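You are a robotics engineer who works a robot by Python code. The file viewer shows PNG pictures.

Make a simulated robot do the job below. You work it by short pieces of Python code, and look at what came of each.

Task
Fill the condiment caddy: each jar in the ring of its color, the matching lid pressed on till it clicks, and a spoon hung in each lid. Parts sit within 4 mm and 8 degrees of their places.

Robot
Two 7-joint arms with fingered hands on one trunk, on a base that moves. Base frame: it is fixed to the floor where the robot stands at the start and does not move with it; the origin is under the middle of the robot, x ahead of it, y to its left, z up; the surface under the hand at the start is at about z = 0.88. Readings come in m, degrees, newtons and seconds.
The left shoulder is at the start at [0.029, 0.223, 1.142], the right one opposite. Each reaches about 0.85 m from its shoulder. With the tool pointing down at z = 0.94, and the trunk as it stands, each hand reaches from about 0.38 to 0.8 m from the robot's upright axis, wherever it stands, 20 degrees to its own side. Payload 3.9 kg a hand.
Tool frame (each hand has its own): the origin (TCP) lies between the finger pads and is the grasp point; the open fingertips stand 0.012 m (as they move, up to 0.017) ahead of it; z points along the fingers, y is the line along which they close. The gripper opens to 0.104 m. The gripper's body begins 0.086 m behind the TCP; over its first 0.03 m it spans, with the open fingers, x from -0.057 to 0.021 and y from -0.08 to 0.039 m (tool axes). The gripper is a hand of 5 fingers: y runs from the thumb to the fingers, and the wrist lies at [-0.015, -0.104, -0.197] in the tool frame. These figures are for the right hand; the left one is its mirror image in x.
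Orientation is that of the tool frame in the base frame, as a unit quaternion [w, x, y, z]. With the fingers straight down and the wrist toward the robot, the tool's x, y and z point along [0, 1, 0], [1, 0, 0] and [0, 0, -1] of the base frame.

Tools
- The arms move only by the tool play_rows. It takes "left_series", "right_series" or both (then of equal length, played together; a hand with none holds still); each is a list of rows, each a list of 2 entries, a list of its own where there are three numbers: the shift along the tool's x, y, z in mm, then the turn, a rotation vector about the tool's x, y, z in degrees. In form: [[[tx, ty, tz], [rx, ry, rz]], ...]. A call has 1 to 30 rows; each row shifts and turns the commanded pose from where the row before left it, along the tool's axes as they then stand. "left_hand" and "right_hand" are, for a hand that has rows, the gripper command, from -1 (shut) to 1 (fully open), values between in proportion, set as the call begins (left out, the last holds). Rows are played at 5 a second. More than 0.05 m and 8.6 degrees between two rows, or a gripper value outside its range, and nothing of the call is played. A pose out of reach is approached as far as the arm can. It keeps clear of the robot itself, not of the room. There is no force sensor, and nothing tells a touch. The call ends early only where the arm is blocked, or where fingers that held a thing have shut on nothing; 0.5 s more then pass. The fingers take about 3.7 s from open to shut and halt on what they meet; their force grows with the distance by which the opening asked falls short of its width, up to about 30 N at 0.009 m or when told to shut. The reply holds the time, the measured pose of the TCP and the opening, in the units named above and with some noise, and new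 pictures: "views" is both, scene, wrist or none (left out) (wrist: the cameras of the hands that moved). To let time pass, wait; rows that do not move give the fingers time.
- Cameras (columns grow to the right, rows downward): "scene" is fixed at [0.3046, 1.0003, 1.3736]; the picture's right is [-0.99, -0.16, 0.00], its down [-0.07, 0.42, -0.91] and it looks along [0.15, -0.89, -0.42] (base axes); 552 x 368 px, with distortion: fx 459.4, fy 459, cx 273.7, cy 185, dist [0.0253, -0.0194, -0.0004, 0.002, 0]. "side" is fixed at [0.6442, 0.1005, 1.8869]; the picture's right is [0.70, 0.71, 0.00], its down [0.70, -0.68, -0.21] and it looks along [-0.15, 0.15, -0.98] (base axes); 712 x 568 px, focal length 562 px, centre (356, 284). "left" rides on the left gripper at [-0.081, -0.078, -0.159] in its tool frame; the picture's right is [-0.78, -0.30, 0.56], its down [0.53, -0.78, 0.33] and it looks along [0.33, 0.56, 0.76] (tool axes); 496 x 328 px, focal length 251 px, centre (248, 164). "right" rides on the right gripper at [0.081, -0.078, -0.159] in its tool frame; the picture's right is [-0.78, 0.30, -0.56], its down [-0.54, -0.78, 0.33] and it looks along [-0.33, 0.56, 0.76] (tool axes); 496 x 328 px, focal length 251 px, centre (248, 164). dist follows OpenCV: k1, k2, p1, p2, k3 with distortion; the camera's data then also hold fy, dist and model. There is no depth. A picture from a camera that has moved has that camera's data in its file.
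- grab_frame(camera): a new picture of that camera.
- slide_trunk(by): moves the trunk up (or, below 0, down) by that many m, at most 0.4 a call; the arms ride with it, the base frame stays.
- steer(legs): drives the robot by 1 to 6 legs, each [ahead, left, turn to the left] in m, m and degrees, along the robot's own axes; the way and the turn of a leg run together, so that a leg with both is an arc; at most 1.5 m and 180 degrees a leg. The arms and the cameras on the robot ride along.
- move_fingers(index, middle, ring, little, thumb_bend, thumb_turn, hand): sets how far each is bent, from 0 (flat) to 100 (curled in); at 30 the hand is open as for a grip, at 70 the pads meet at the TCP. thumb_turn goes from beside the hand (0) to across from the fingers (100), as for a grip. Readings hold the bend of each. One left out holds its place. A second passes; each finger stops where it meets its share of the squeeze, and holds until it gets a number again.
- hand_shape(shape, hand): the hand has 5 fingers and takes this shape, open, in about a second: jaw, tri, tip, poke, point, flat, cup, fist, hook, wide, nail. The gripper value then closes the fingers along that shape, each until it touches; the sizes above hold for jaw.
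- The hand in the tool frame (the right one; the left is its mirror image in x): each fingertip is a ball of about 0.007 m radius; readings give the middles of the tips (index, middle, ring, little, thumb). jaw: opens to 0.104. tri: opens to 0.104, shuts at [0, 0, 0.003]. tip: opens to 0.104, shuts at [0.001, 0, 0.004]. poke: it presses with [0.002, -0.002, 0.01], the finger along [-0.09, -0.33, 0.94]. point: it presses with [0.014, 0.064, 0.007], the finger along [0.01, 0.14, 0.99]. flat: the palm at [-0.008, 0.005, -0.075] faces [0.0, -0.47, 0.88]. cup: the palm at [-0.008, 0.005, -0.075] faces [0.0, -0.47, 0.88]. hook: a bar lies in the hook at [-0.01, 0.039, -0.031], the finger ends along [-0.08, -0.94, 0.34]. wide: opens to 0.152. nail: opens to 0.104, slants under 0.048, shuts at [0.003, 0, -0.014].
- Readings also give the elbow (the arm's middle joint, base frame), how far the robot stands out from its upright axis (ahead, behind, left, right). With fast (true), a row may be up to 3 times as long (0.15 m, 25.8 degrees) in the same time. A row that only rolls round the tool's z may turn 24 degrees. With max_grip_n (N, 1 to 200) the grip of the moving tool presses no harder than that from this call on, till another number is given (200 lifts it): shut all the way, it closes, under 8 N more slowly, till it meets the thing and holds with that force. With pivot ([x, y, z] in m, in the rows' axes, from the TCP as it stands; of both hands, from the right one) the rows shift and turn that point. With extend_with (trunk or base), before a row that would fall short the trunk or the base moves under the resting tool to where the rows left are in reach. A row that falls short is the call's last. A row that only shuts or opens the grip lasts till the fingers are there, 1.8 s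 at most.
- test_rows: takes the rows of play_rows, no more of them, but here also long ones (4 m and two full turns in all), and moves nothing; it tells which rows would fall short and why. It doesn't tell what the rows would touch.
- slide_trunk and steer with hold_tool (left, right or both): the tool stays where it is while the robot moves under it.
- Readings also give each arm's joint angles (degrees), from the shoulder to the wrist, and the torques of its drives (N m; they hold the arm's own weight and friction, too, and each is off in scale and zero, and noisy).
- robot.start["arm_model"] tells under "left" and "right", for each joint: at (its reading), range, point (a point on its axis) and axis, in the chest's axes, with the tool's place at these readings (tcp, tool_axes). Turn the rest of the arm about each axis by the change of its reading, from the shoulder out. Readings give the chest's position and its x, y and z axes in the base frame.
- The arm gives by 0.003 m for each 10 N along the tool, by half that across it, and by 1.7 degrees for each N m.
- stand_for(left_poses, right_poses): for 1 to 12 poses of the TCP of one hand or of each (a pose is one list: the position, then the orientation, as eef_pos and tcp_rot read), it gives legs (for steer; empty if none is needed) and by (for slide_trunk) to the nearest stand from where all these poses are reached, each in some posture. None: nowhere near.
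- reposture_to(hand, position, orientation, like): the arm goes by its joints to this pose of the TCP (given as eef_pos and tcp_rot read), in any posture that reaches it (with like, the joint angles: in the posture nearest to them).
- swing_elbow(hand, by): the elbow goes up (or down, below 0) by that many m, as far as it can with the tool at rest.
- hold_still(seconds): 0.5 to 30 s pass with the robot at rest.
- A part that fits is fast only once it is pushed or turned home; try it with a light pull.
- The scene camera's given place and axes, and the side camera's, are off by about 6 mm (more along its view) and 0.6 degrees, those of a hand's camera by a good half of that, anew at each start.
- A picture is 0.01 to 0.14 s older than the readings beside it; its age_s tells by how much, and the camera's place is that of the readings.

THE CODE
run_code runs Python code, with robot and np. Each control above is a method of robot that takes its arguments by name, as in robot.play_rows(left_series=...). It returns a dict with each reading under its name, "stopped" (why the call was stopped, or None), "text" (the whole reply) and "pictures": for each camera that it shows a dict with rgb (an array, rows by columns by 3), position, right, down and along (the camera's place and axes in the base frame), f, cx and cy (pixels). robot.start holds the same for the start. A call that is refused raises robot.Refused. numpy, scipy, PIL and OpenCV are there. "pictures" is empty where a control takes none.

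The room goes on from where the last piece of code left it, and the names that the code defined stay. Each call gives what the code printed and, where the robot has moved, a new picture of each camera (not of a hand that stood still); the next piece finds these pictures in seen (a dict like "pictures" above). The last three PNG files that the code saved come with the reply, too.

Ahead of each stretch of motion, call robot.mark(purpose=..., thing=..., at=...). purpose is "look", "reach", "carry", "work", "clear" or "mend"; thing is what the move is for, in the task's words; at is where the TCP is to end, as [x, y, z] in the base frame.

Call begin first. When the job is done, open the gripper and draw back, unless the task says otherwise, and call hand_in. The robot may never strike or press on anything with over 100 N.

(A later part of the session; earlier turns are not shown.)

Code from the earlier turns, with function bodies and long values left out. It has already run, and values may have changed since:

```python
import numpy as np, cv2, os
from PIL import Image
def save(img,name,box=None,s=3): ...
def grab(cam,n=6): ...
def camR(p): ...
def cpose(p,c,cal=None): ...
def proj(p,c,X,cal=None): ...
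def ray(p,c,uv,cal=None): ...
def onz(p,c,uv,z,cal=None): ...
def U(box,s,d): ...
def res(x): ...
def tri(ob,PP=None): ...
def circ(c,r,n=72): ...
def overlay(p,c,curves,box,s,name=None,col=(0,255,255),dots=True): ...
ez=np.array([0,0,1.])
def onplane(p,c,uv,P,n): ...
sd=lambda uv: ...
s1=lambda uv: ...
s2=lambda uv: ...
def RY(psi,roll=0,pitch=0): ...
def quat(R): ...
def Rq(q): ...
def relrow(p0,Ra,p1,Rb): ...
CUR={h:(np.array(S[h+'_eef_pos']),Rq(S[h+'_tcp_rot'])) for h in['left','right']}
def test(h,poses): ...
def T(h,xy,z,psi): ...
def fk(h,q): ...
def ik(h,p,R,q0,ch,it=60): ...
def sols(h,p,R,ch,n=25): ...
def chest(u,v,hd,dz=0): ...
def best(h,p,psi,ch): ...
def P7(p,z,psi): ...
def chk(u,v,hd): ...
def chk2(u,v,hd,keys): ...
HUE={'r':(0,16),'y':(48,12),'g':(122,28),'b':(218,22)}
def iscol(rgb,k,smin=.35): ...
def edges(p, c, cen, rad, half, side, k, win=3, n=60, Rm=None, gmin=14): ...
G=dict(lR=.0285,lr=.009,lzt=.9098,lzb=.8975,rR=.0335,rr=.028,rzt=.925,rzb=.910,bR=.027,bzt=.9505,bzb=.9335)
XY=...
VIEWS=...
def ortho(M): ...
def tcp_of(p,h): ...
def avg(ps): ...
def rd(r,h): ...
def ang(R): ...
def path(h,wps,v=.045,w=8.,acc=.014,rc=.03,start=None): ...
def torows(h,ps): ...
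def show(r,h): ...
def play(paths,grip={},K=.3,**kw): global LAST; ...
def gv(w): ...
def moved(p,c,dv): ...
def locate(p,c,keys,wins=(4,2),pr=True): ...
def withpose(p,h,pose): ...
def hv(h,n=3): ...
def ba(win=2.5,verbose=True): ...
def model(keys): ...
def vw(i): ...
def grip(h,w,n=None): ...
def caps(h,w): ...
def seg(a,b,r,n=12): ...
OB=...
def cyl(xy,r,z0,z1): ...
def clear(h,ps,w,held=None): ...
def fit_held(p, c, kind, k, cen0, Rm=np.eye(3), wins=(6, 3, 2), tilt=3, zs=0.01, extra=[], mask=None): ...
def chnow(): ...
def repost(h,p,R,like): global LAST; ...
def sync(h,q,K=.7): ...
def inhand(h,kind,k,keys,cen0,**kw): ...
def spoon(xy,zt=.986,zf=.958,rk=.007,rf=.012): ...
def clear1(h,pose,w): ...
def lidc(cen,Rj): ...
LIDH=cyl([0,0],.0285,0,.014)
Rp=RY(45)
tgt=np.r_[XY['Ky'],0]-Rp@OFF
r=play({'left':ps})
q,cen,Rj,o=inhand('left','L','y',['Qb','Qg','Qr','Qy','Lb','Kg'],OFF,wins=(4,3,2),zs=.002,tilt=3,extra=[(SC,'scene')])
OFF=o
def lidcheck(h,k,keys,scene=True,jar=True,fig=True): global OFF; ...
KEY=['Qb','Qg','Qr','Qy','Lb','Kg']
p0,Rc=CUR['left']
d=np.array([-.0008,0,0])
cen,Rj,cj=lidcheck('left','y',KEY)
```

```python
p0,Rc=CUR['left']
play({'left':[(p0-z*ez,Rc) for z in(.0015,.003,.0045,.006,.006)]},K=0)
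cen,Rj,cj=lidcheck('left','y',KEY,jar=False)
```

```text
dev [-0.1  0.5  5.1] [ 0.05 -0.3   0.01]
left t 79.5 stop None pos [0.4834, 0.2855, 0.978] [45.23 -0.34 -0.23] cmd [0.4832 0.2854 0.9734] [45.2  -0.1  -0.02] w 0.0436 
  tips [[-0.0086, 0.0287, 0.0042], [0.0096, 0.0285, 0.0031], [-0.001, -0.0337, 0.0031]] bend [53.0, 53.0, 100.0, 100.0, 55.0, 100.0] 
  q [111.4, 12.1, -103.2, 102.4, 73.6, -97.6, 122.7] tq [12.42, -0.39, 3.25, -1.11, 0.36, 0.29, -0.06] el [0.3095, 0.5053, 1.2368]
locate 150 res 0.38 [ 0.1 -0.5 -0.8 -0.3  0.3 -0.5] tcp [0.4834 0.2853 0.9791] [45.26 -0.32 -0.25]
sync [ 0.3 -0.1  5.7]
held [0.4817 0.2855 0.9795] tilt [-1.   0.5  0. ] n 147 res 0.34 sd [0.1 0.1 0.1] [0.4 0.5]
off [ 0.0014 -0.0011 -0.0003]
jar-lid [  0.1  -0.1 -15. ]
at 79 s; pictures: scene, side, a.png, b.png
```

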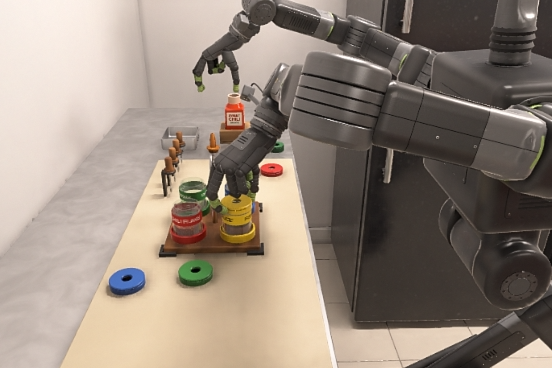

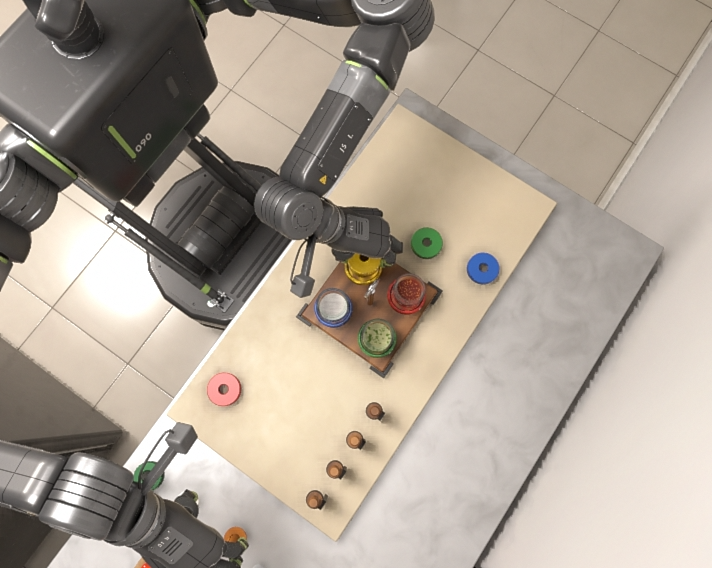

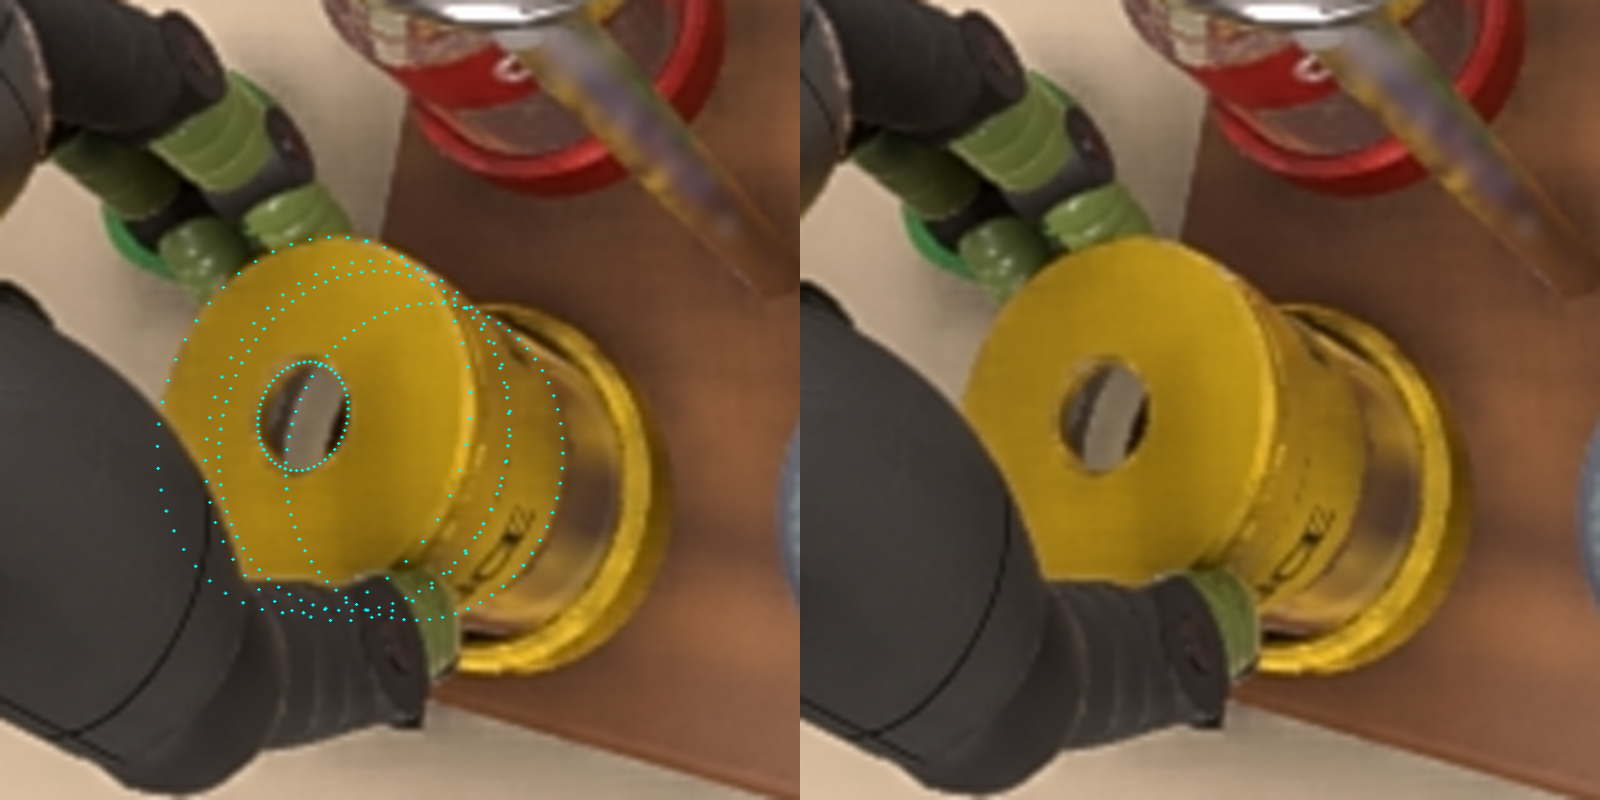

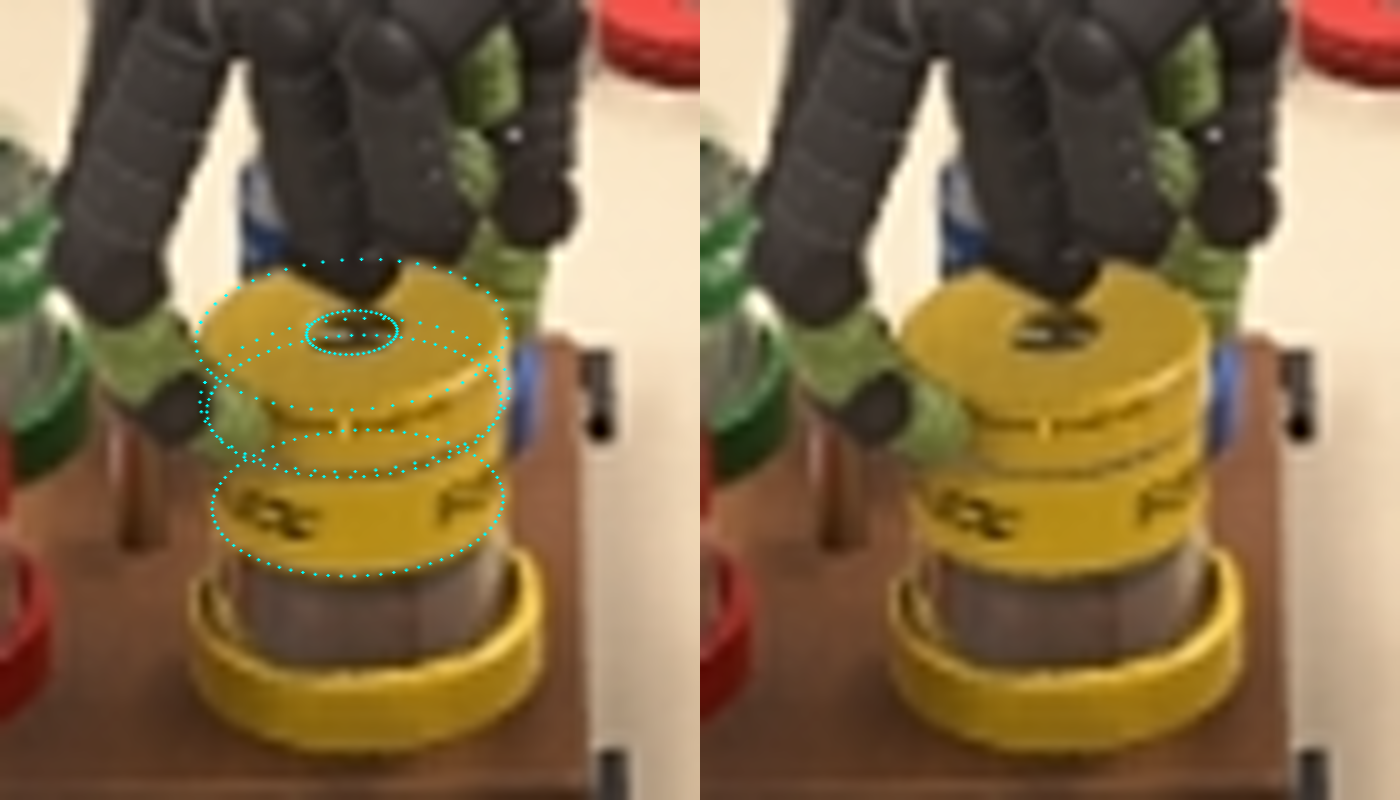

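```python
q16=locate(VIEWS[16][0],'left',['Ry','Jy','Qb','Qr'])
cv=[circ([*XY['Kb'],G['kzt']],G['bR'],90)]+[circ([*XY['Kb'],G['kzt']+z],.026,90) for z in(.006,.010)]
i1=overlay(q16,'left',cv,(355,60,465,130),10)
v8=vw(7); cv=[circ([*XY['Jr'],G['bzt']],G['bR'],60)]+[circ([*XY['Jr'],G['bzt']+z],.026,60) for z in(.006,.010)]+[circ([*XY['Jr'],G['lzb']],.026,60)]
i2=overlay(v8,'right',cv,(135,5,245,85),10)
Image.fromarray(np.vstack([i1,i2])).save('a.png')
ql=locate(VIEWS[-1][0],'left',['Ly','Lr'])
cv=[circ([*XY['Lr'],G['lzt']-z],.008,50) for z in(0,.006)]
Image.fromarray(np.hstack([overlay(ql,'left',cv,(320,50,415,135),8),overlay(ql,'left',[],(320,50,415,135),8)])).save('b.png')
```

```text
locate 196 res 0.26 [ 0.5  0.6 -0.3  0.9  0.2  0.1] tcp [0.5737 0.2985 0.988 ] [-42.92   0.01   0.  ]
locate 167 res 0.34 [-0.   0.2 -0.6  0.  -0.1 -0.5] tcp [0.4341 0.0877 0.928 ] [-9.53  0.15 -0.31]
at 79 s; pictures: a.png, b.png
```

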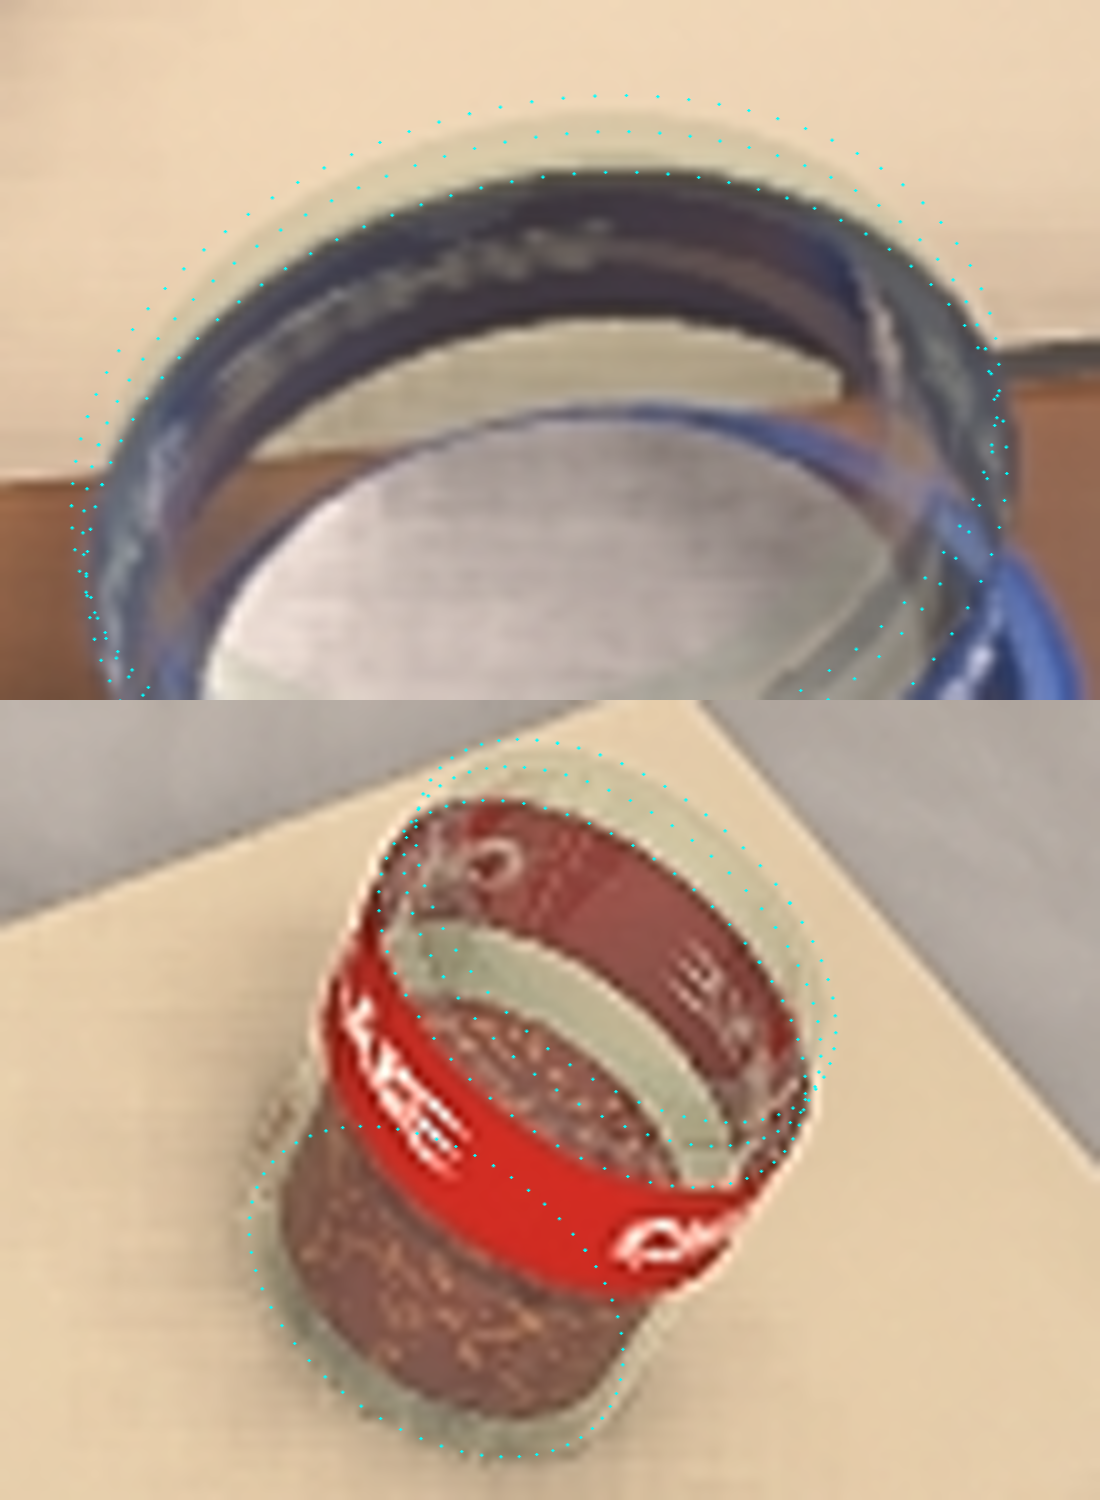

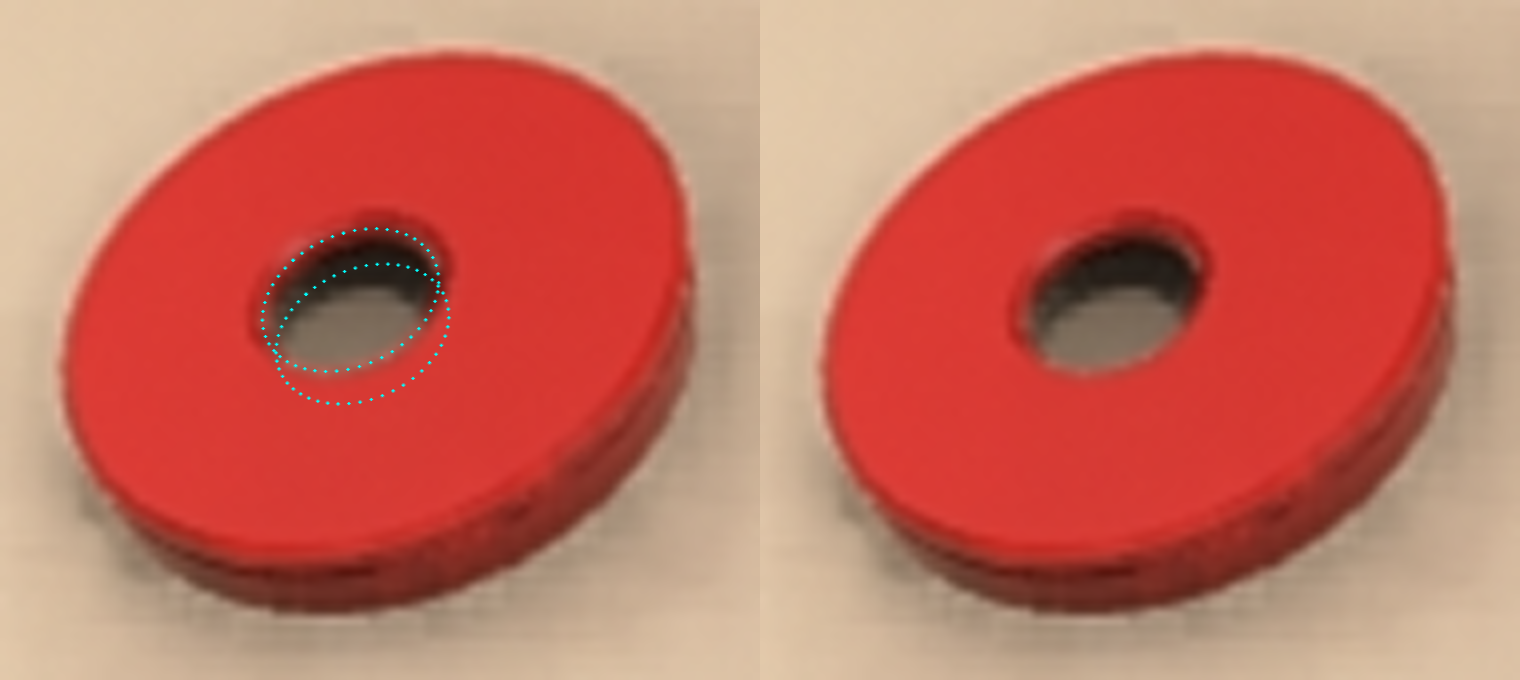

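```python
p0,Rc=CUR['left']; p0=np.r_[p0[:2],.9723]; CUR['left']=(p0,RY(45.1)); Rc=RY(45.1)
play({'left':[(p0-z*ez,Rc) for z in(.0015,.003,.0045,.0045)]},K=0,max_grip_n=30)
sv=CUR['left']; cen,Rj,cj=lidcheck('left','y',KEY,jar=False); CUR['left']=sv
```

```text
dev [-0.1  0.4 10.3] [ 0.12 -0.56  0.24]
left t 80.3 stop None pos [0.4837, 0.2855, 0.9778] [45.33 -0.49 -0.29] cmd [0.4833 0.2853 0.9678] [45.1  0.   0. ] w 0.0419 
  tips [[-0.0083, 0.0279, 0.0043], [0.0084, 0.0296, 0.003], [0.0001, -0.0337, 0.0032]] bend [54.0, 53.0, 100.0, 100.0, 55.0, 100.0] 
  q [111.2, 12.1, -103.2, 102.2, 73.3, -97.6, 122.9] tq [9.09, -1.0, 2.09, -0.3, 0.87, 0.66, -0.11] el [0.3074, 0.5084, 1.2327]
locate 153 res 0.36 [ 0.3 -0.6 -0.7 -0.7  0.3 -0.6] tcp [0.4836 0.285  0.9785] [45.43 -0.43 -0.36]
sync [ 0.3 -0.3 10.7]
held [0.4818 0.2854 0.9794] tilt [-0.9  0.4  0. ] n 146 res 0.35 sd [0.1 0.2 0.1] [0.4 0.5]
off [ 0.0016 -0.001  -0.0008]
jar-lid [ -0.1   0.  -14.9]
at 80 s; pictures: scene, side, a.png, b.png
```

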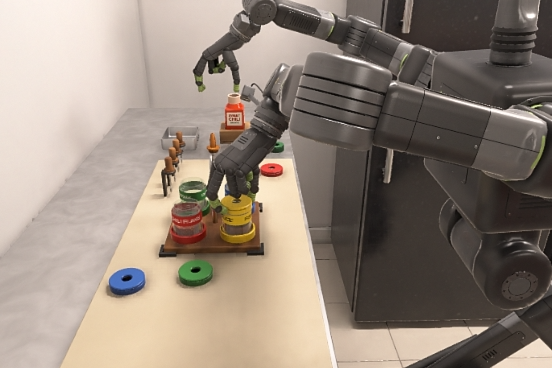

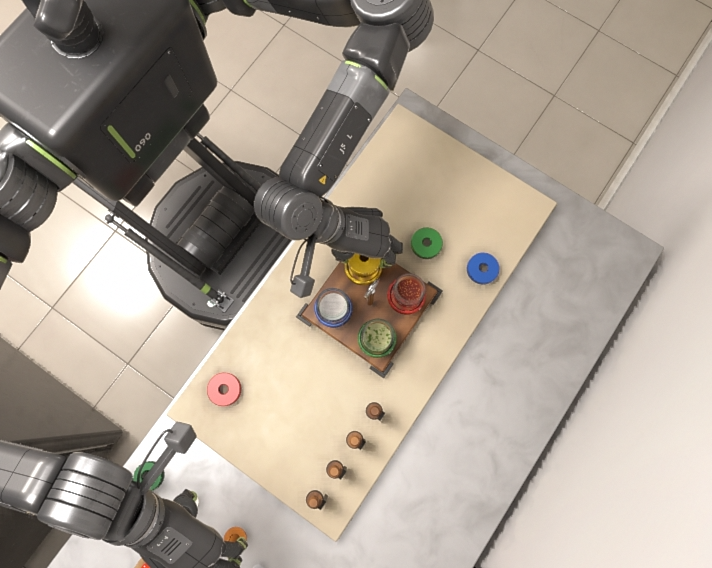

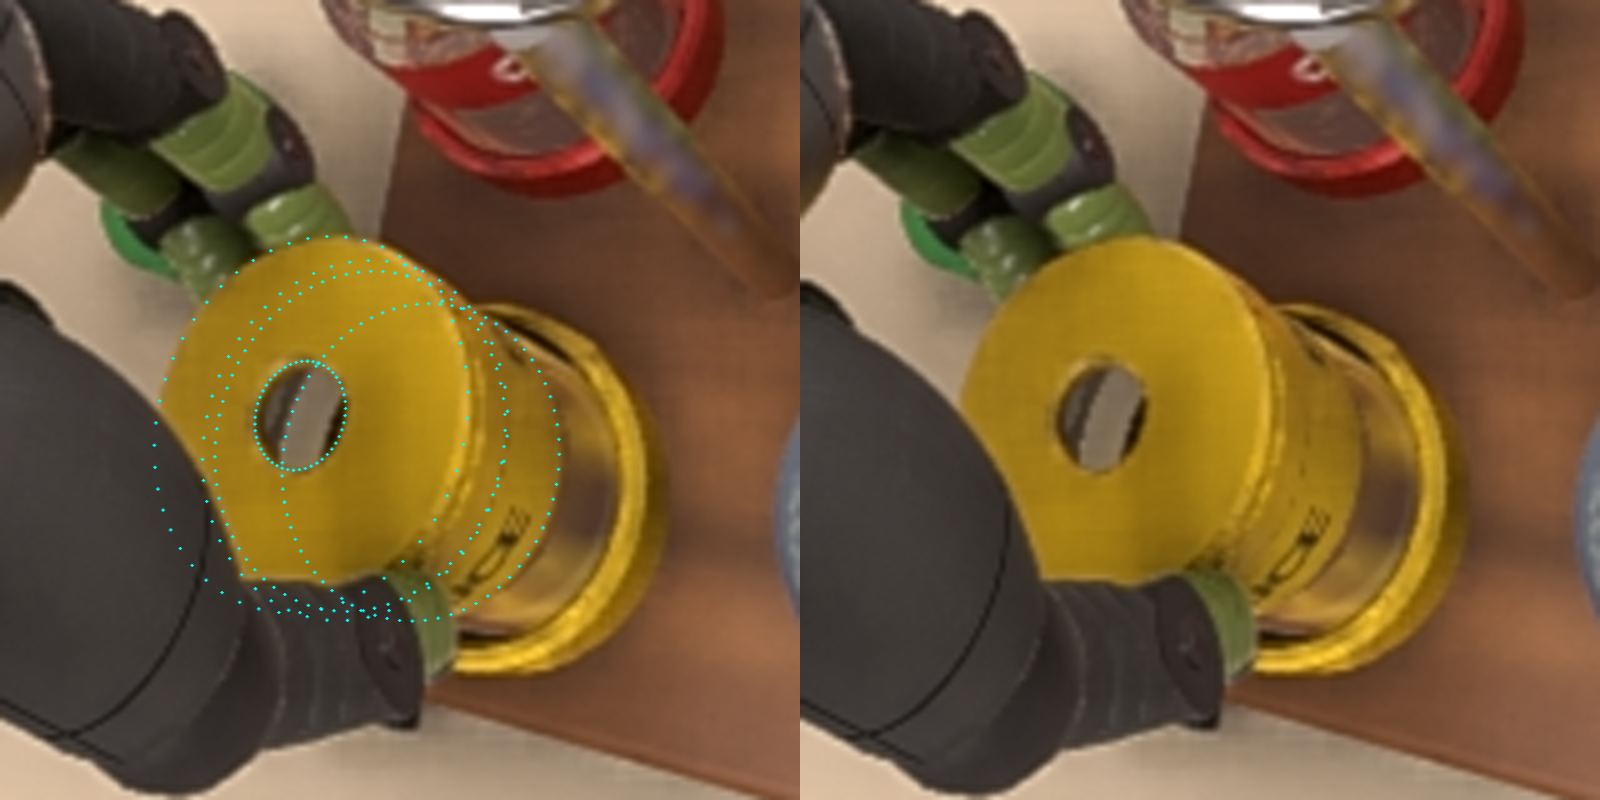

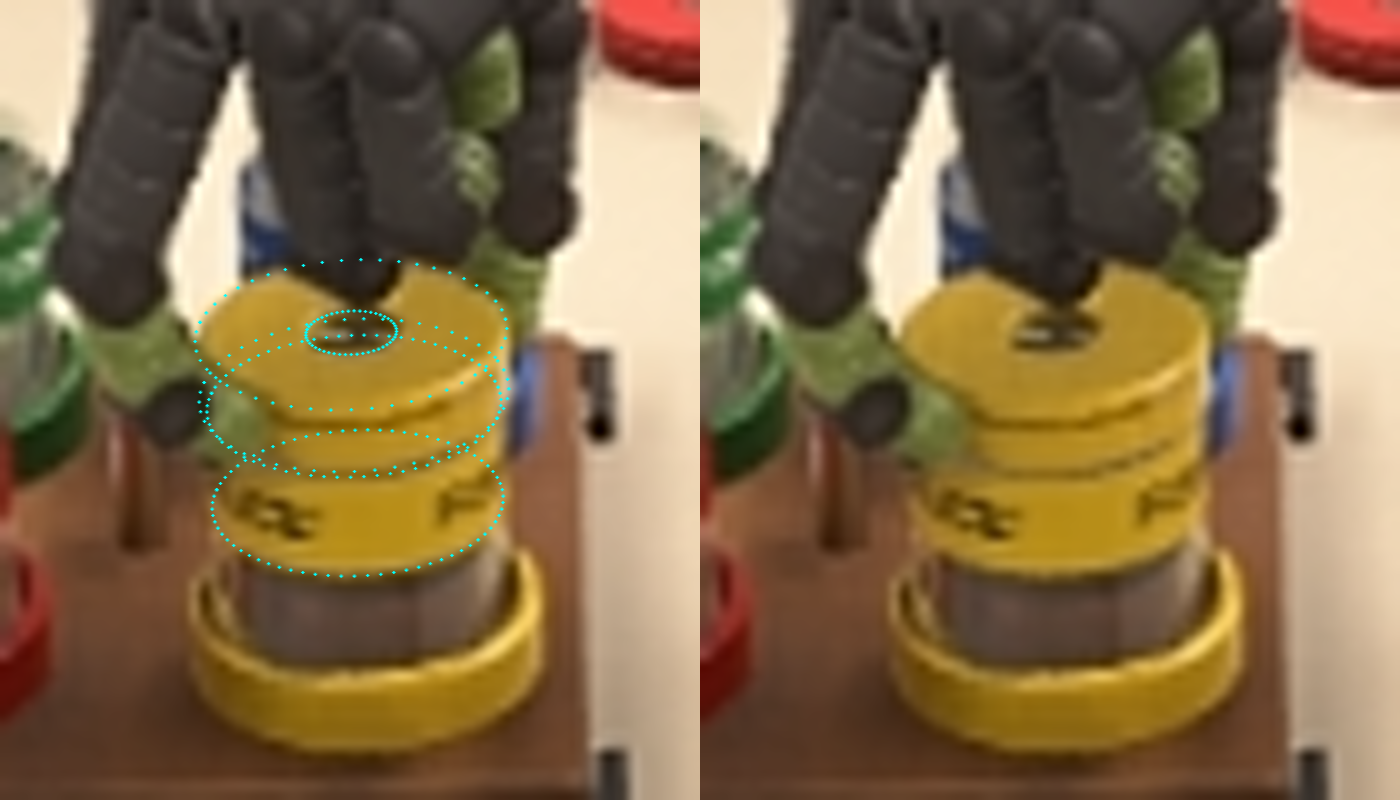

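```python
p0,Rc=CUR['left']
play({'left':[(np.r_[p0[:2],z],Rc) for z in(.973,.978,.981,.9835)]},K=0,max_grip_n=20)
cen,Rj,cj=lidcheck('left','y',KEY,jar=False)
```

```text
dev [-0.8 -0.5 -0.9] [ 0.06  0.   -0.02]
left t 81.5 stop None pos [0.4832, 0.2854, 0.9821] [44.97  0.    0.  ] cmd [0.4833 0.2853 0.9835] [45.1  0.   0. ] w 0.0427 
  tips [[-0.0095, 0.0295, 0.0042], [0.0086, 0.0297, 0.0035], [0.0001, -0.0337, 0.0032]] bend [53.0, 53.0, 100.0, 100.0, 55.0, 100.0] 
  q [111.6, 12.2, -102.5, 102.3, 74.2, -98.2, 122.1] tq [21.37, 0.69, 5.86, -1.04, -0.67, -0.49, 0.0] el [0.3065, 0.5066, 1.2411]
locate 160 res 0.35 [-0.3 -1.  -0.5 -0.4  0.2 -0.4] tcp [0.4832 0.2848 0.9834] [45.14 -0.01  0.02]
sync [-0.1 -0.5 -0.1]
held [0.4816 0.2857 0.9824] tilt [-3.  -0.1  0. ] n 144 res 0.44 sd [0.1 0.2 0.2] [0.4 0.5]
off [ 0.0018 -0.0005  0.0011]
jar-lid [  0.2  -0.3 -17.9]
at 81 s; pictures: scene, left, side, a.png, b.png
```

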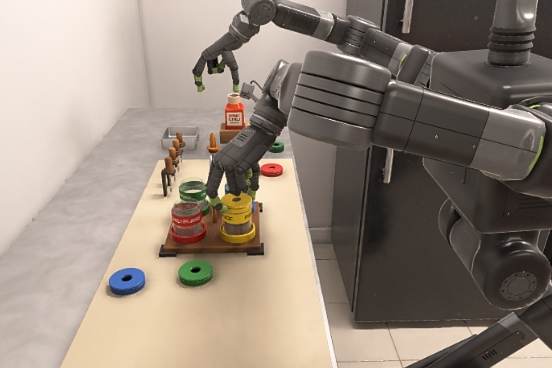

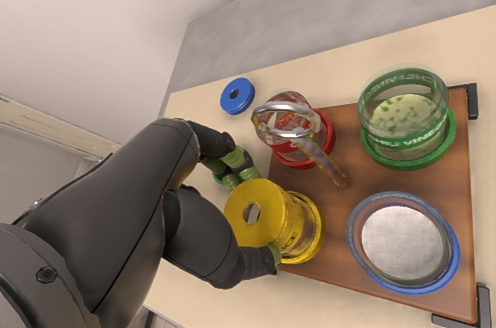

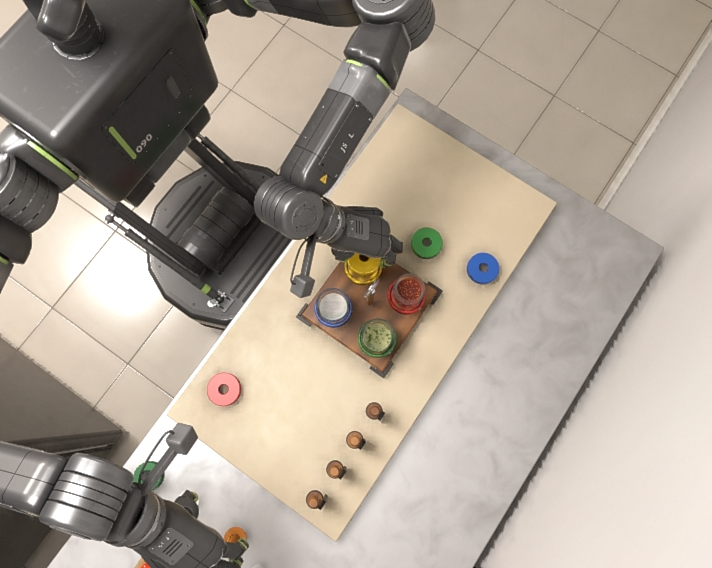

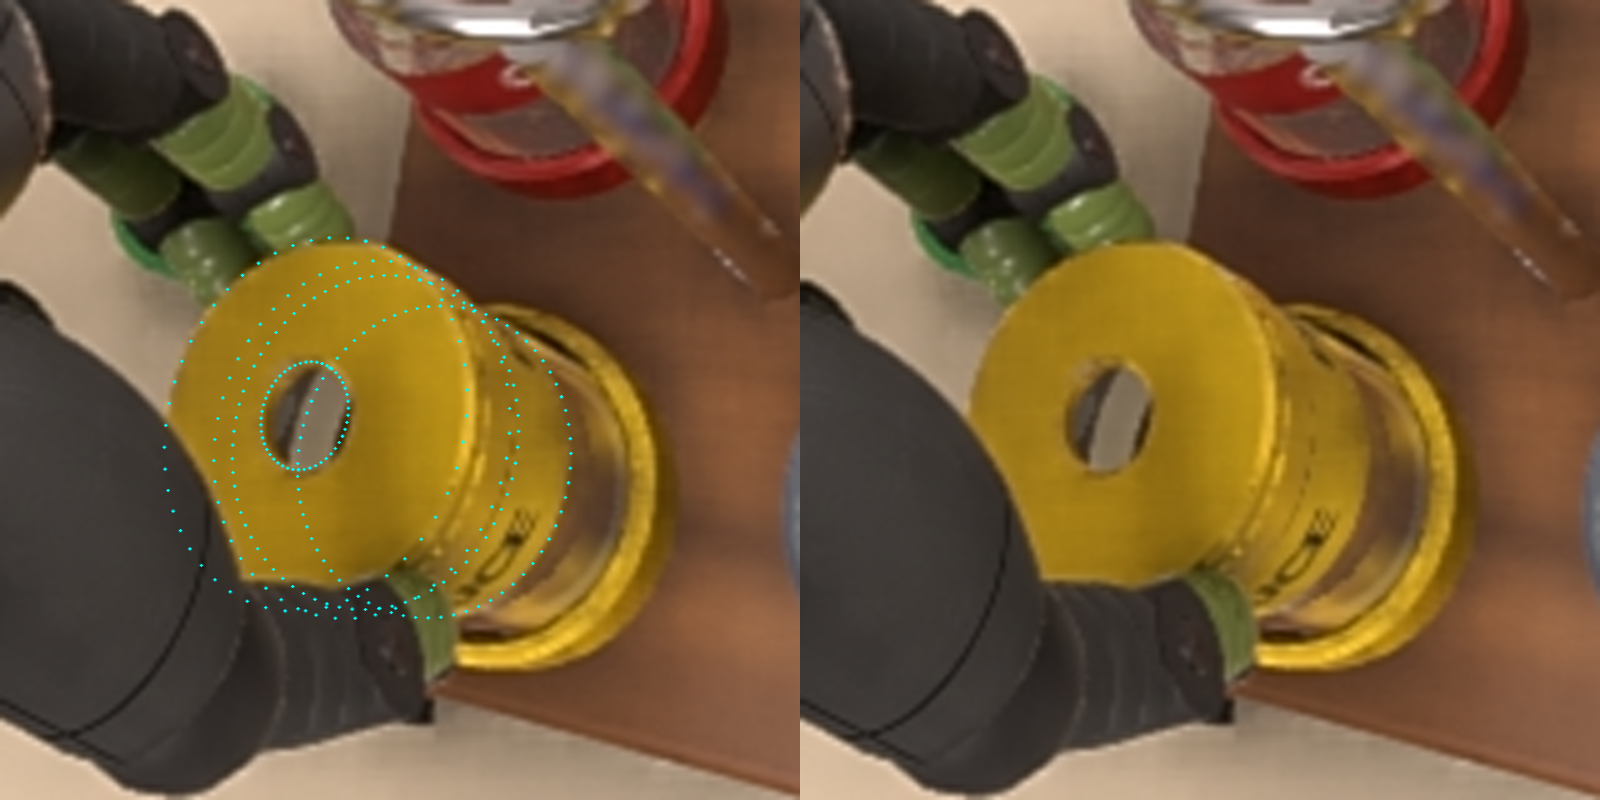

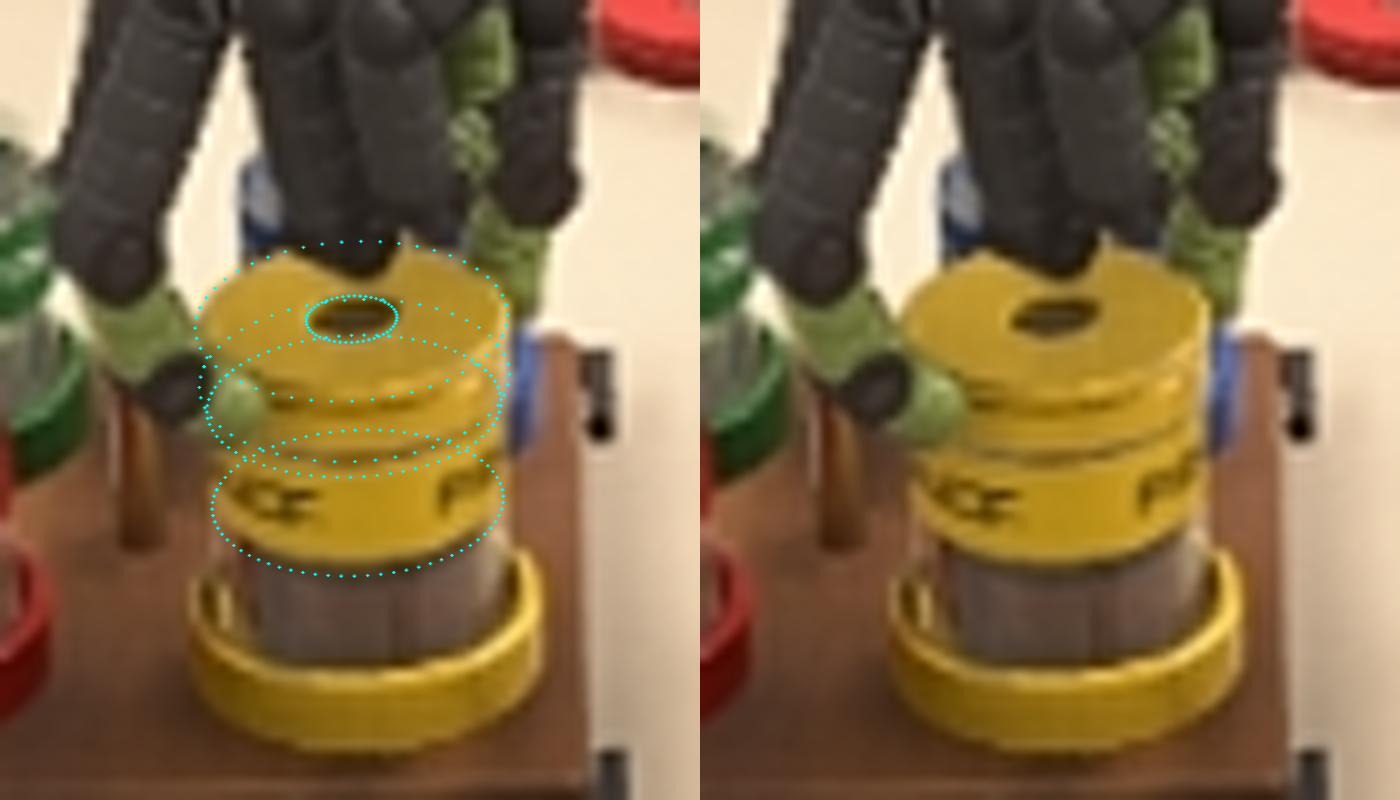

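```python
p0,Rc=CUR['left']
play({'left':[(p0-z*ez,Rc) for z in(.002,.0035)]},K=0)
p0,Rc=CUR['left']; Rg_=RY(-20); tg=np.r_[XY['Lg'],0]-Rg_@[0,-.001,0]
robot.mark(purpose='clear',thing='yellow lid',at=list(map(float,p0)))
grip('left',.074)
OB['Jy']=cyl(XY['Ky'],.0285,.91,.98)
robot.mark(purpose='reach',thing='green lid',at=[*map(float,tg[:2]),.906])
ps=path('left',[([p0[0]-.001,p0[1]+.001,1.02],Rc),([.485,.35,1.025],RY(25)),([*tg[:2],.99],Rg_),([*tg[:2],.928],Rg_)],rc=.02,acc=.011)
assert clear('left',ps,.074)>.003
play({'left':ps+[ps[-1]]},{'left':gv(.076)})
q=locate(hv('left'),'left',['Lg','Lb','Qr','Qy','Kr']); sync('left',q)
tp,tR=tcp_of(q,'left'); print(tR.T@(np.r_[XY['Lg'],G['lzt']]-tp))
```

```text
dev [ 0.  -1.1  0.2] [ 0.14 -0.01  0.06]
left t 82.2 stop None pos [0.4839, 0.2838, 0.9797] [45.08 -0.21  0.09] cmd [0.4833 0.2849 0.98  ] [45.12 -0.    0.01] w 0.0427 
  tips [[-0.0095, 0.0295, 0.0042], [0.0086, 0.0297, 0.0035], [0.0001, -0.0337, 0.0032]] bend [53.0, 53.0, 100.0, 100.0, 55.0, 100.0] 
  q [111.4, 12.0, -102.7, 102.2, 74.0, -98.1, 122.3] tq [20.51, 0.17, 5.57, -1.25, -0.73, -0.38, 0.08] el [0.3051, 0.5043, 1.2353]
  dev [ 0.  -1.1  0.3] [0.11 0.07 0.05]
left t 83.9 stop None pos [0.4839, 0.2838, 0.9797] [45.08 -0.06  0.15] cmd [0.4833 0.2846 0.98  ] [45.13 -0.01  0.05] w 0.0762 
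  tips [[-0.0092, 0.0434, 0.0043], [0.009, 0.044, 0.0036], [-0.0005, -0.0449, 0.0032]] bend [41.0, 41.0, 96.0, 96.0, 41.0, 99.0] 
  q [111.4, 12.0, -102.7, 102.2, 74.0, -98.1, 122.3] tq [20.4, 1.11, 5.48, -1.42, -0.53, -0.46, 0.04] el [0.3051, 0.5043, 1.2353]
clear left {'post': 0.026, 'Jr': 0.016, 'Jy': 0.006}
  dev [ 0.6  2.1 -1.6] [ 0.1   0.14 -0.18]
left t 87.4 stop None pos [0.5293, 0.4034, 0.9257] [-20.2    0.25   0.04] cmd [0.5289 0.4013 0.9275] [-20.05   0.05   0.01] w 0.078 
  tips [[-0.0092, 0.045, 0.0039], [0.0086, 0.0442, 0.0038], [0.0004, -0.0459, 0.002]] bend [41.0, 41.0, 95.0, 96.0, 40.0, 99.0] 
  q [101.1, 44.1, -103.1, 102.1, 72.8, -49.2, 35.7] tq [20.09, -0.71, 6.56, -0.46, -0.32, 0.45, 0.01] el [0.214, 0.6585, 1.1679]
locate 184 res 0.35 [ 0.1 -0.5 -0.8 -0.6  0.6  0.2] tcp [0.5288 0.4022 0.927 ] [-20.17   0.26   0.03]
sync [-0.1  1.  -0.5]
[-0.00153843 -0.00045143  0.02118356]
at 87 s; pictures: scene, left, side
```

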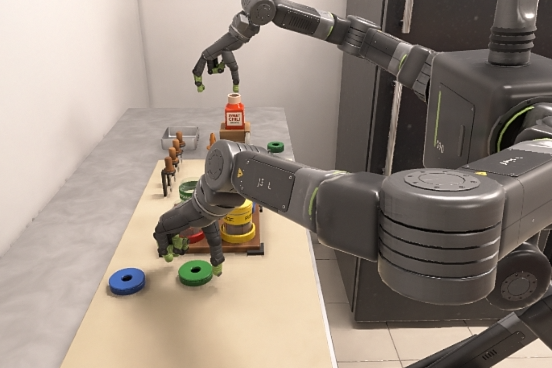

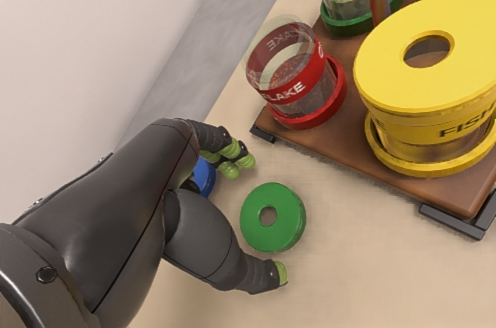

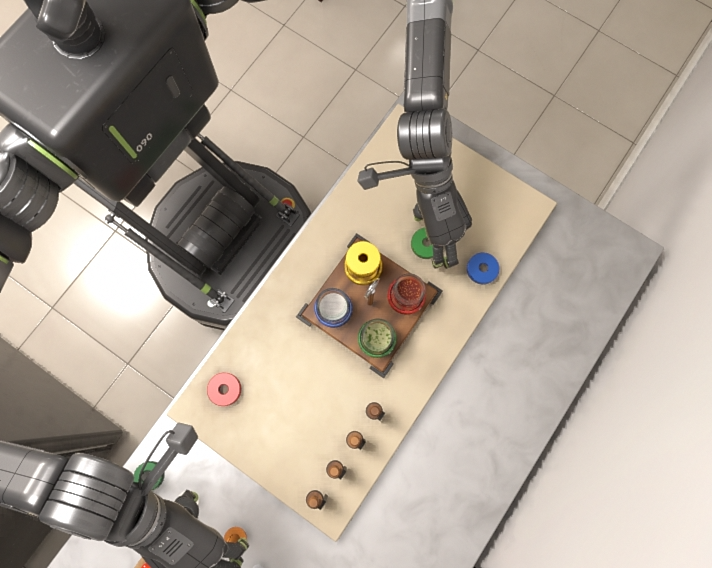

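```python
play({'left':path('left',[([*tg[:2],.9058],Rg_)],v=.012,acc=.006)},{'left':gv(.068)})
KG=['Qr','Qy','Kr','Qg']
q=locate(hv('left'),'left',['Lg']+KG); tp,tR=tcp_of(q,'left'); o=tR.T@(np.r_[XY['Lg'],G['lzt']]-tp); print(o)
assert np.linalg.norm(o[:2])<.004 and abs(o[2])<.002
r=grip('left',0,15); assert .04<r['left_grip_width']<.058
q,cen,Rj,OFF=inhand('left','L','g',KG,np.r_[XY['Lg'],G['lzt']],wins=(5,3,2),zs=.001,tilt=3)
assert np.linalg.norm(OFF)<.005
Rp=RY(-78); tgt=np.r_[XY['Kg'],0]-Rp@OFF; p0=CUR['left'][0]
ps=path('left',[([*p0[:2],1.0],RY(-25)),([.585,.335,1.015],RY(-60)),([*tgt[:2],1.015],Rp),([*tgt[:2],.992],Rp)],v=.04,rc=.02,acc=.01)
assert clear('left',ps,.052,LIDH)>.004
robot.mark(purpose='carry',thing='green lid',at=[*map(float,tgt[:2]),0.98])
r=play({'left':ps+[ps[-1]]*2})
KEY=['Qb','Qg','Qy','Kb','Lr']
cen,Rj,cj=lidcheck('left','g',KEY)
```

```text
dev [ 0.5 -0.5  1.2] [ 0.11  0.03 -0.12]
left t 88.6 stop None pos [0.5292, 0.4002, 0.9064] [-20.2    0.09   0.07] cmd [0.5289 0.4005 0.9062] [-20.03   0.02   0.03] w 0.0694 
  tips [[-0.0083, 0.0405, 0.0037], [0.0088, 0.0406, 0.004], [0.0004, -0.0412, 0.0027]] bend [44.0, 44.0, 95.0, 96.0, 44.0, 99.0] 
  q [98.8, 43.6, -103.6, 101.9, 69.8, -47.7, 37.3] tq [19.81, -0.8, 6.71, -0.02, -0.28, 0.45, 0.08] el [0.2173, 0.6529, 1.1609]
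locate 141 res 0.65 [ 1.  -0.7 -2.2 -3.5 -0.6 -2.3] tcp [0.5269 0.3997 0.9081] [-19.67   0.25   0.11]
[0.00148264 0.00044253 0.00232968]
Traceback (most recent call last):
  File "code47", line 4, in <module>
    assert np.linalg.norm(o[:2])<.004 and abs(o[2])<.002
           ^^^^^^^^^^^^^^^^^^^^^^^^^^^^^^^^^^^^^^^^^^^^^
AssertionError
at 89 s; pictures: scene, left, side
```

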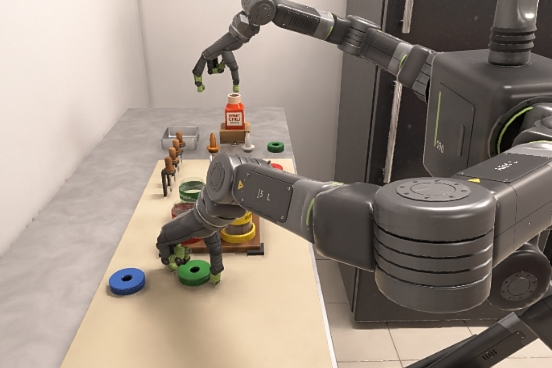

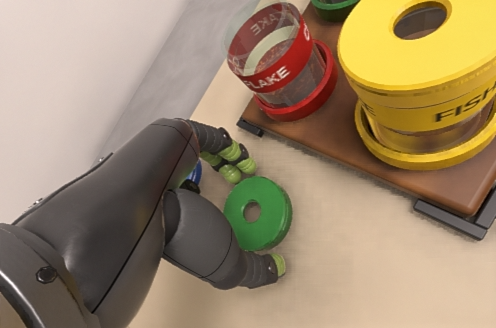

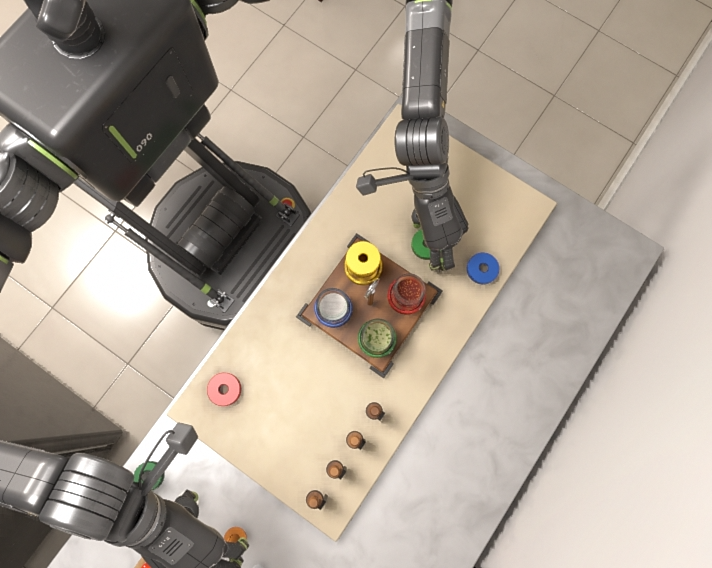

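```python
p=hv('left')
print(cv2.cvtColor(p['rgb'][[200,165,175,225],[270,245,232,287]].reshape(-1,1,3).astype(np.float32)/255,cv2.COLOR_RGB2HSV).reshape(-1,3).round(2))
HUE['g']=(128,24)
for ks in(['Lg'],['Lg','Qy'],['Lg','Qy','Qr'],['Lg','Qy','Qr','Kr','Qg']):
    q=locate(p,'left',ks); tp,tR=tcp_of(q,'left'); print(ks,(tR.T@(np.r_[XY['Lg'],G['lzt']]-tp)).round(4))
overlay(p,'left',model(['Lg','Qy','Qr','Kr','Qg']),(200,0,496,260),5,'a.png');
```

```text
[[118.26   0.52   0.52]
 [ 73.78   0.54   0.54]
 [ 70.82   0.36   0.66]
 [ 99.     0.47   0.34]]
locate 51 res 0.23 [ 0.8  1.  -2.1 -0.3  0.1 -0. ] tcp [0.5269 0.4002 0.9078] [-20.1    0.09   0.09]
['Lg'] [0.0011 0.0006 0.002 ]
locate 71 res 0.29 [ 0.4  0.5 -1.8 -1.5 -0.1 -6.4] tcp [0.527  0.4002 0.9077] [-19.46  -0.05  -0.25]
['Lg', 'Qy'] [0.0011 0.0005 0.0019]
locate 94 res 0.5 [ 0.6  0.1 -1.9 -1.9  0.  -4.8] tcp [0.527  0.3999 0.9078] [-19.58   0.06  -0.15]
['Lg', 'Qy', 'Qr'] [0.0013 0.0004 0.002 ]
locate 140 res 0.67 [ 1.  -0.5 -2.1 -3.  -0.5 -2.5] tcp [0.5269 0.3997 0.9081] [-19.69   0.2    0.08]
['Lg', 'Qy', 'Qr', 'Kr', 'Qg'] [0.0015 0.0004 0.0023]
at 89 s; pictures: a.png
```

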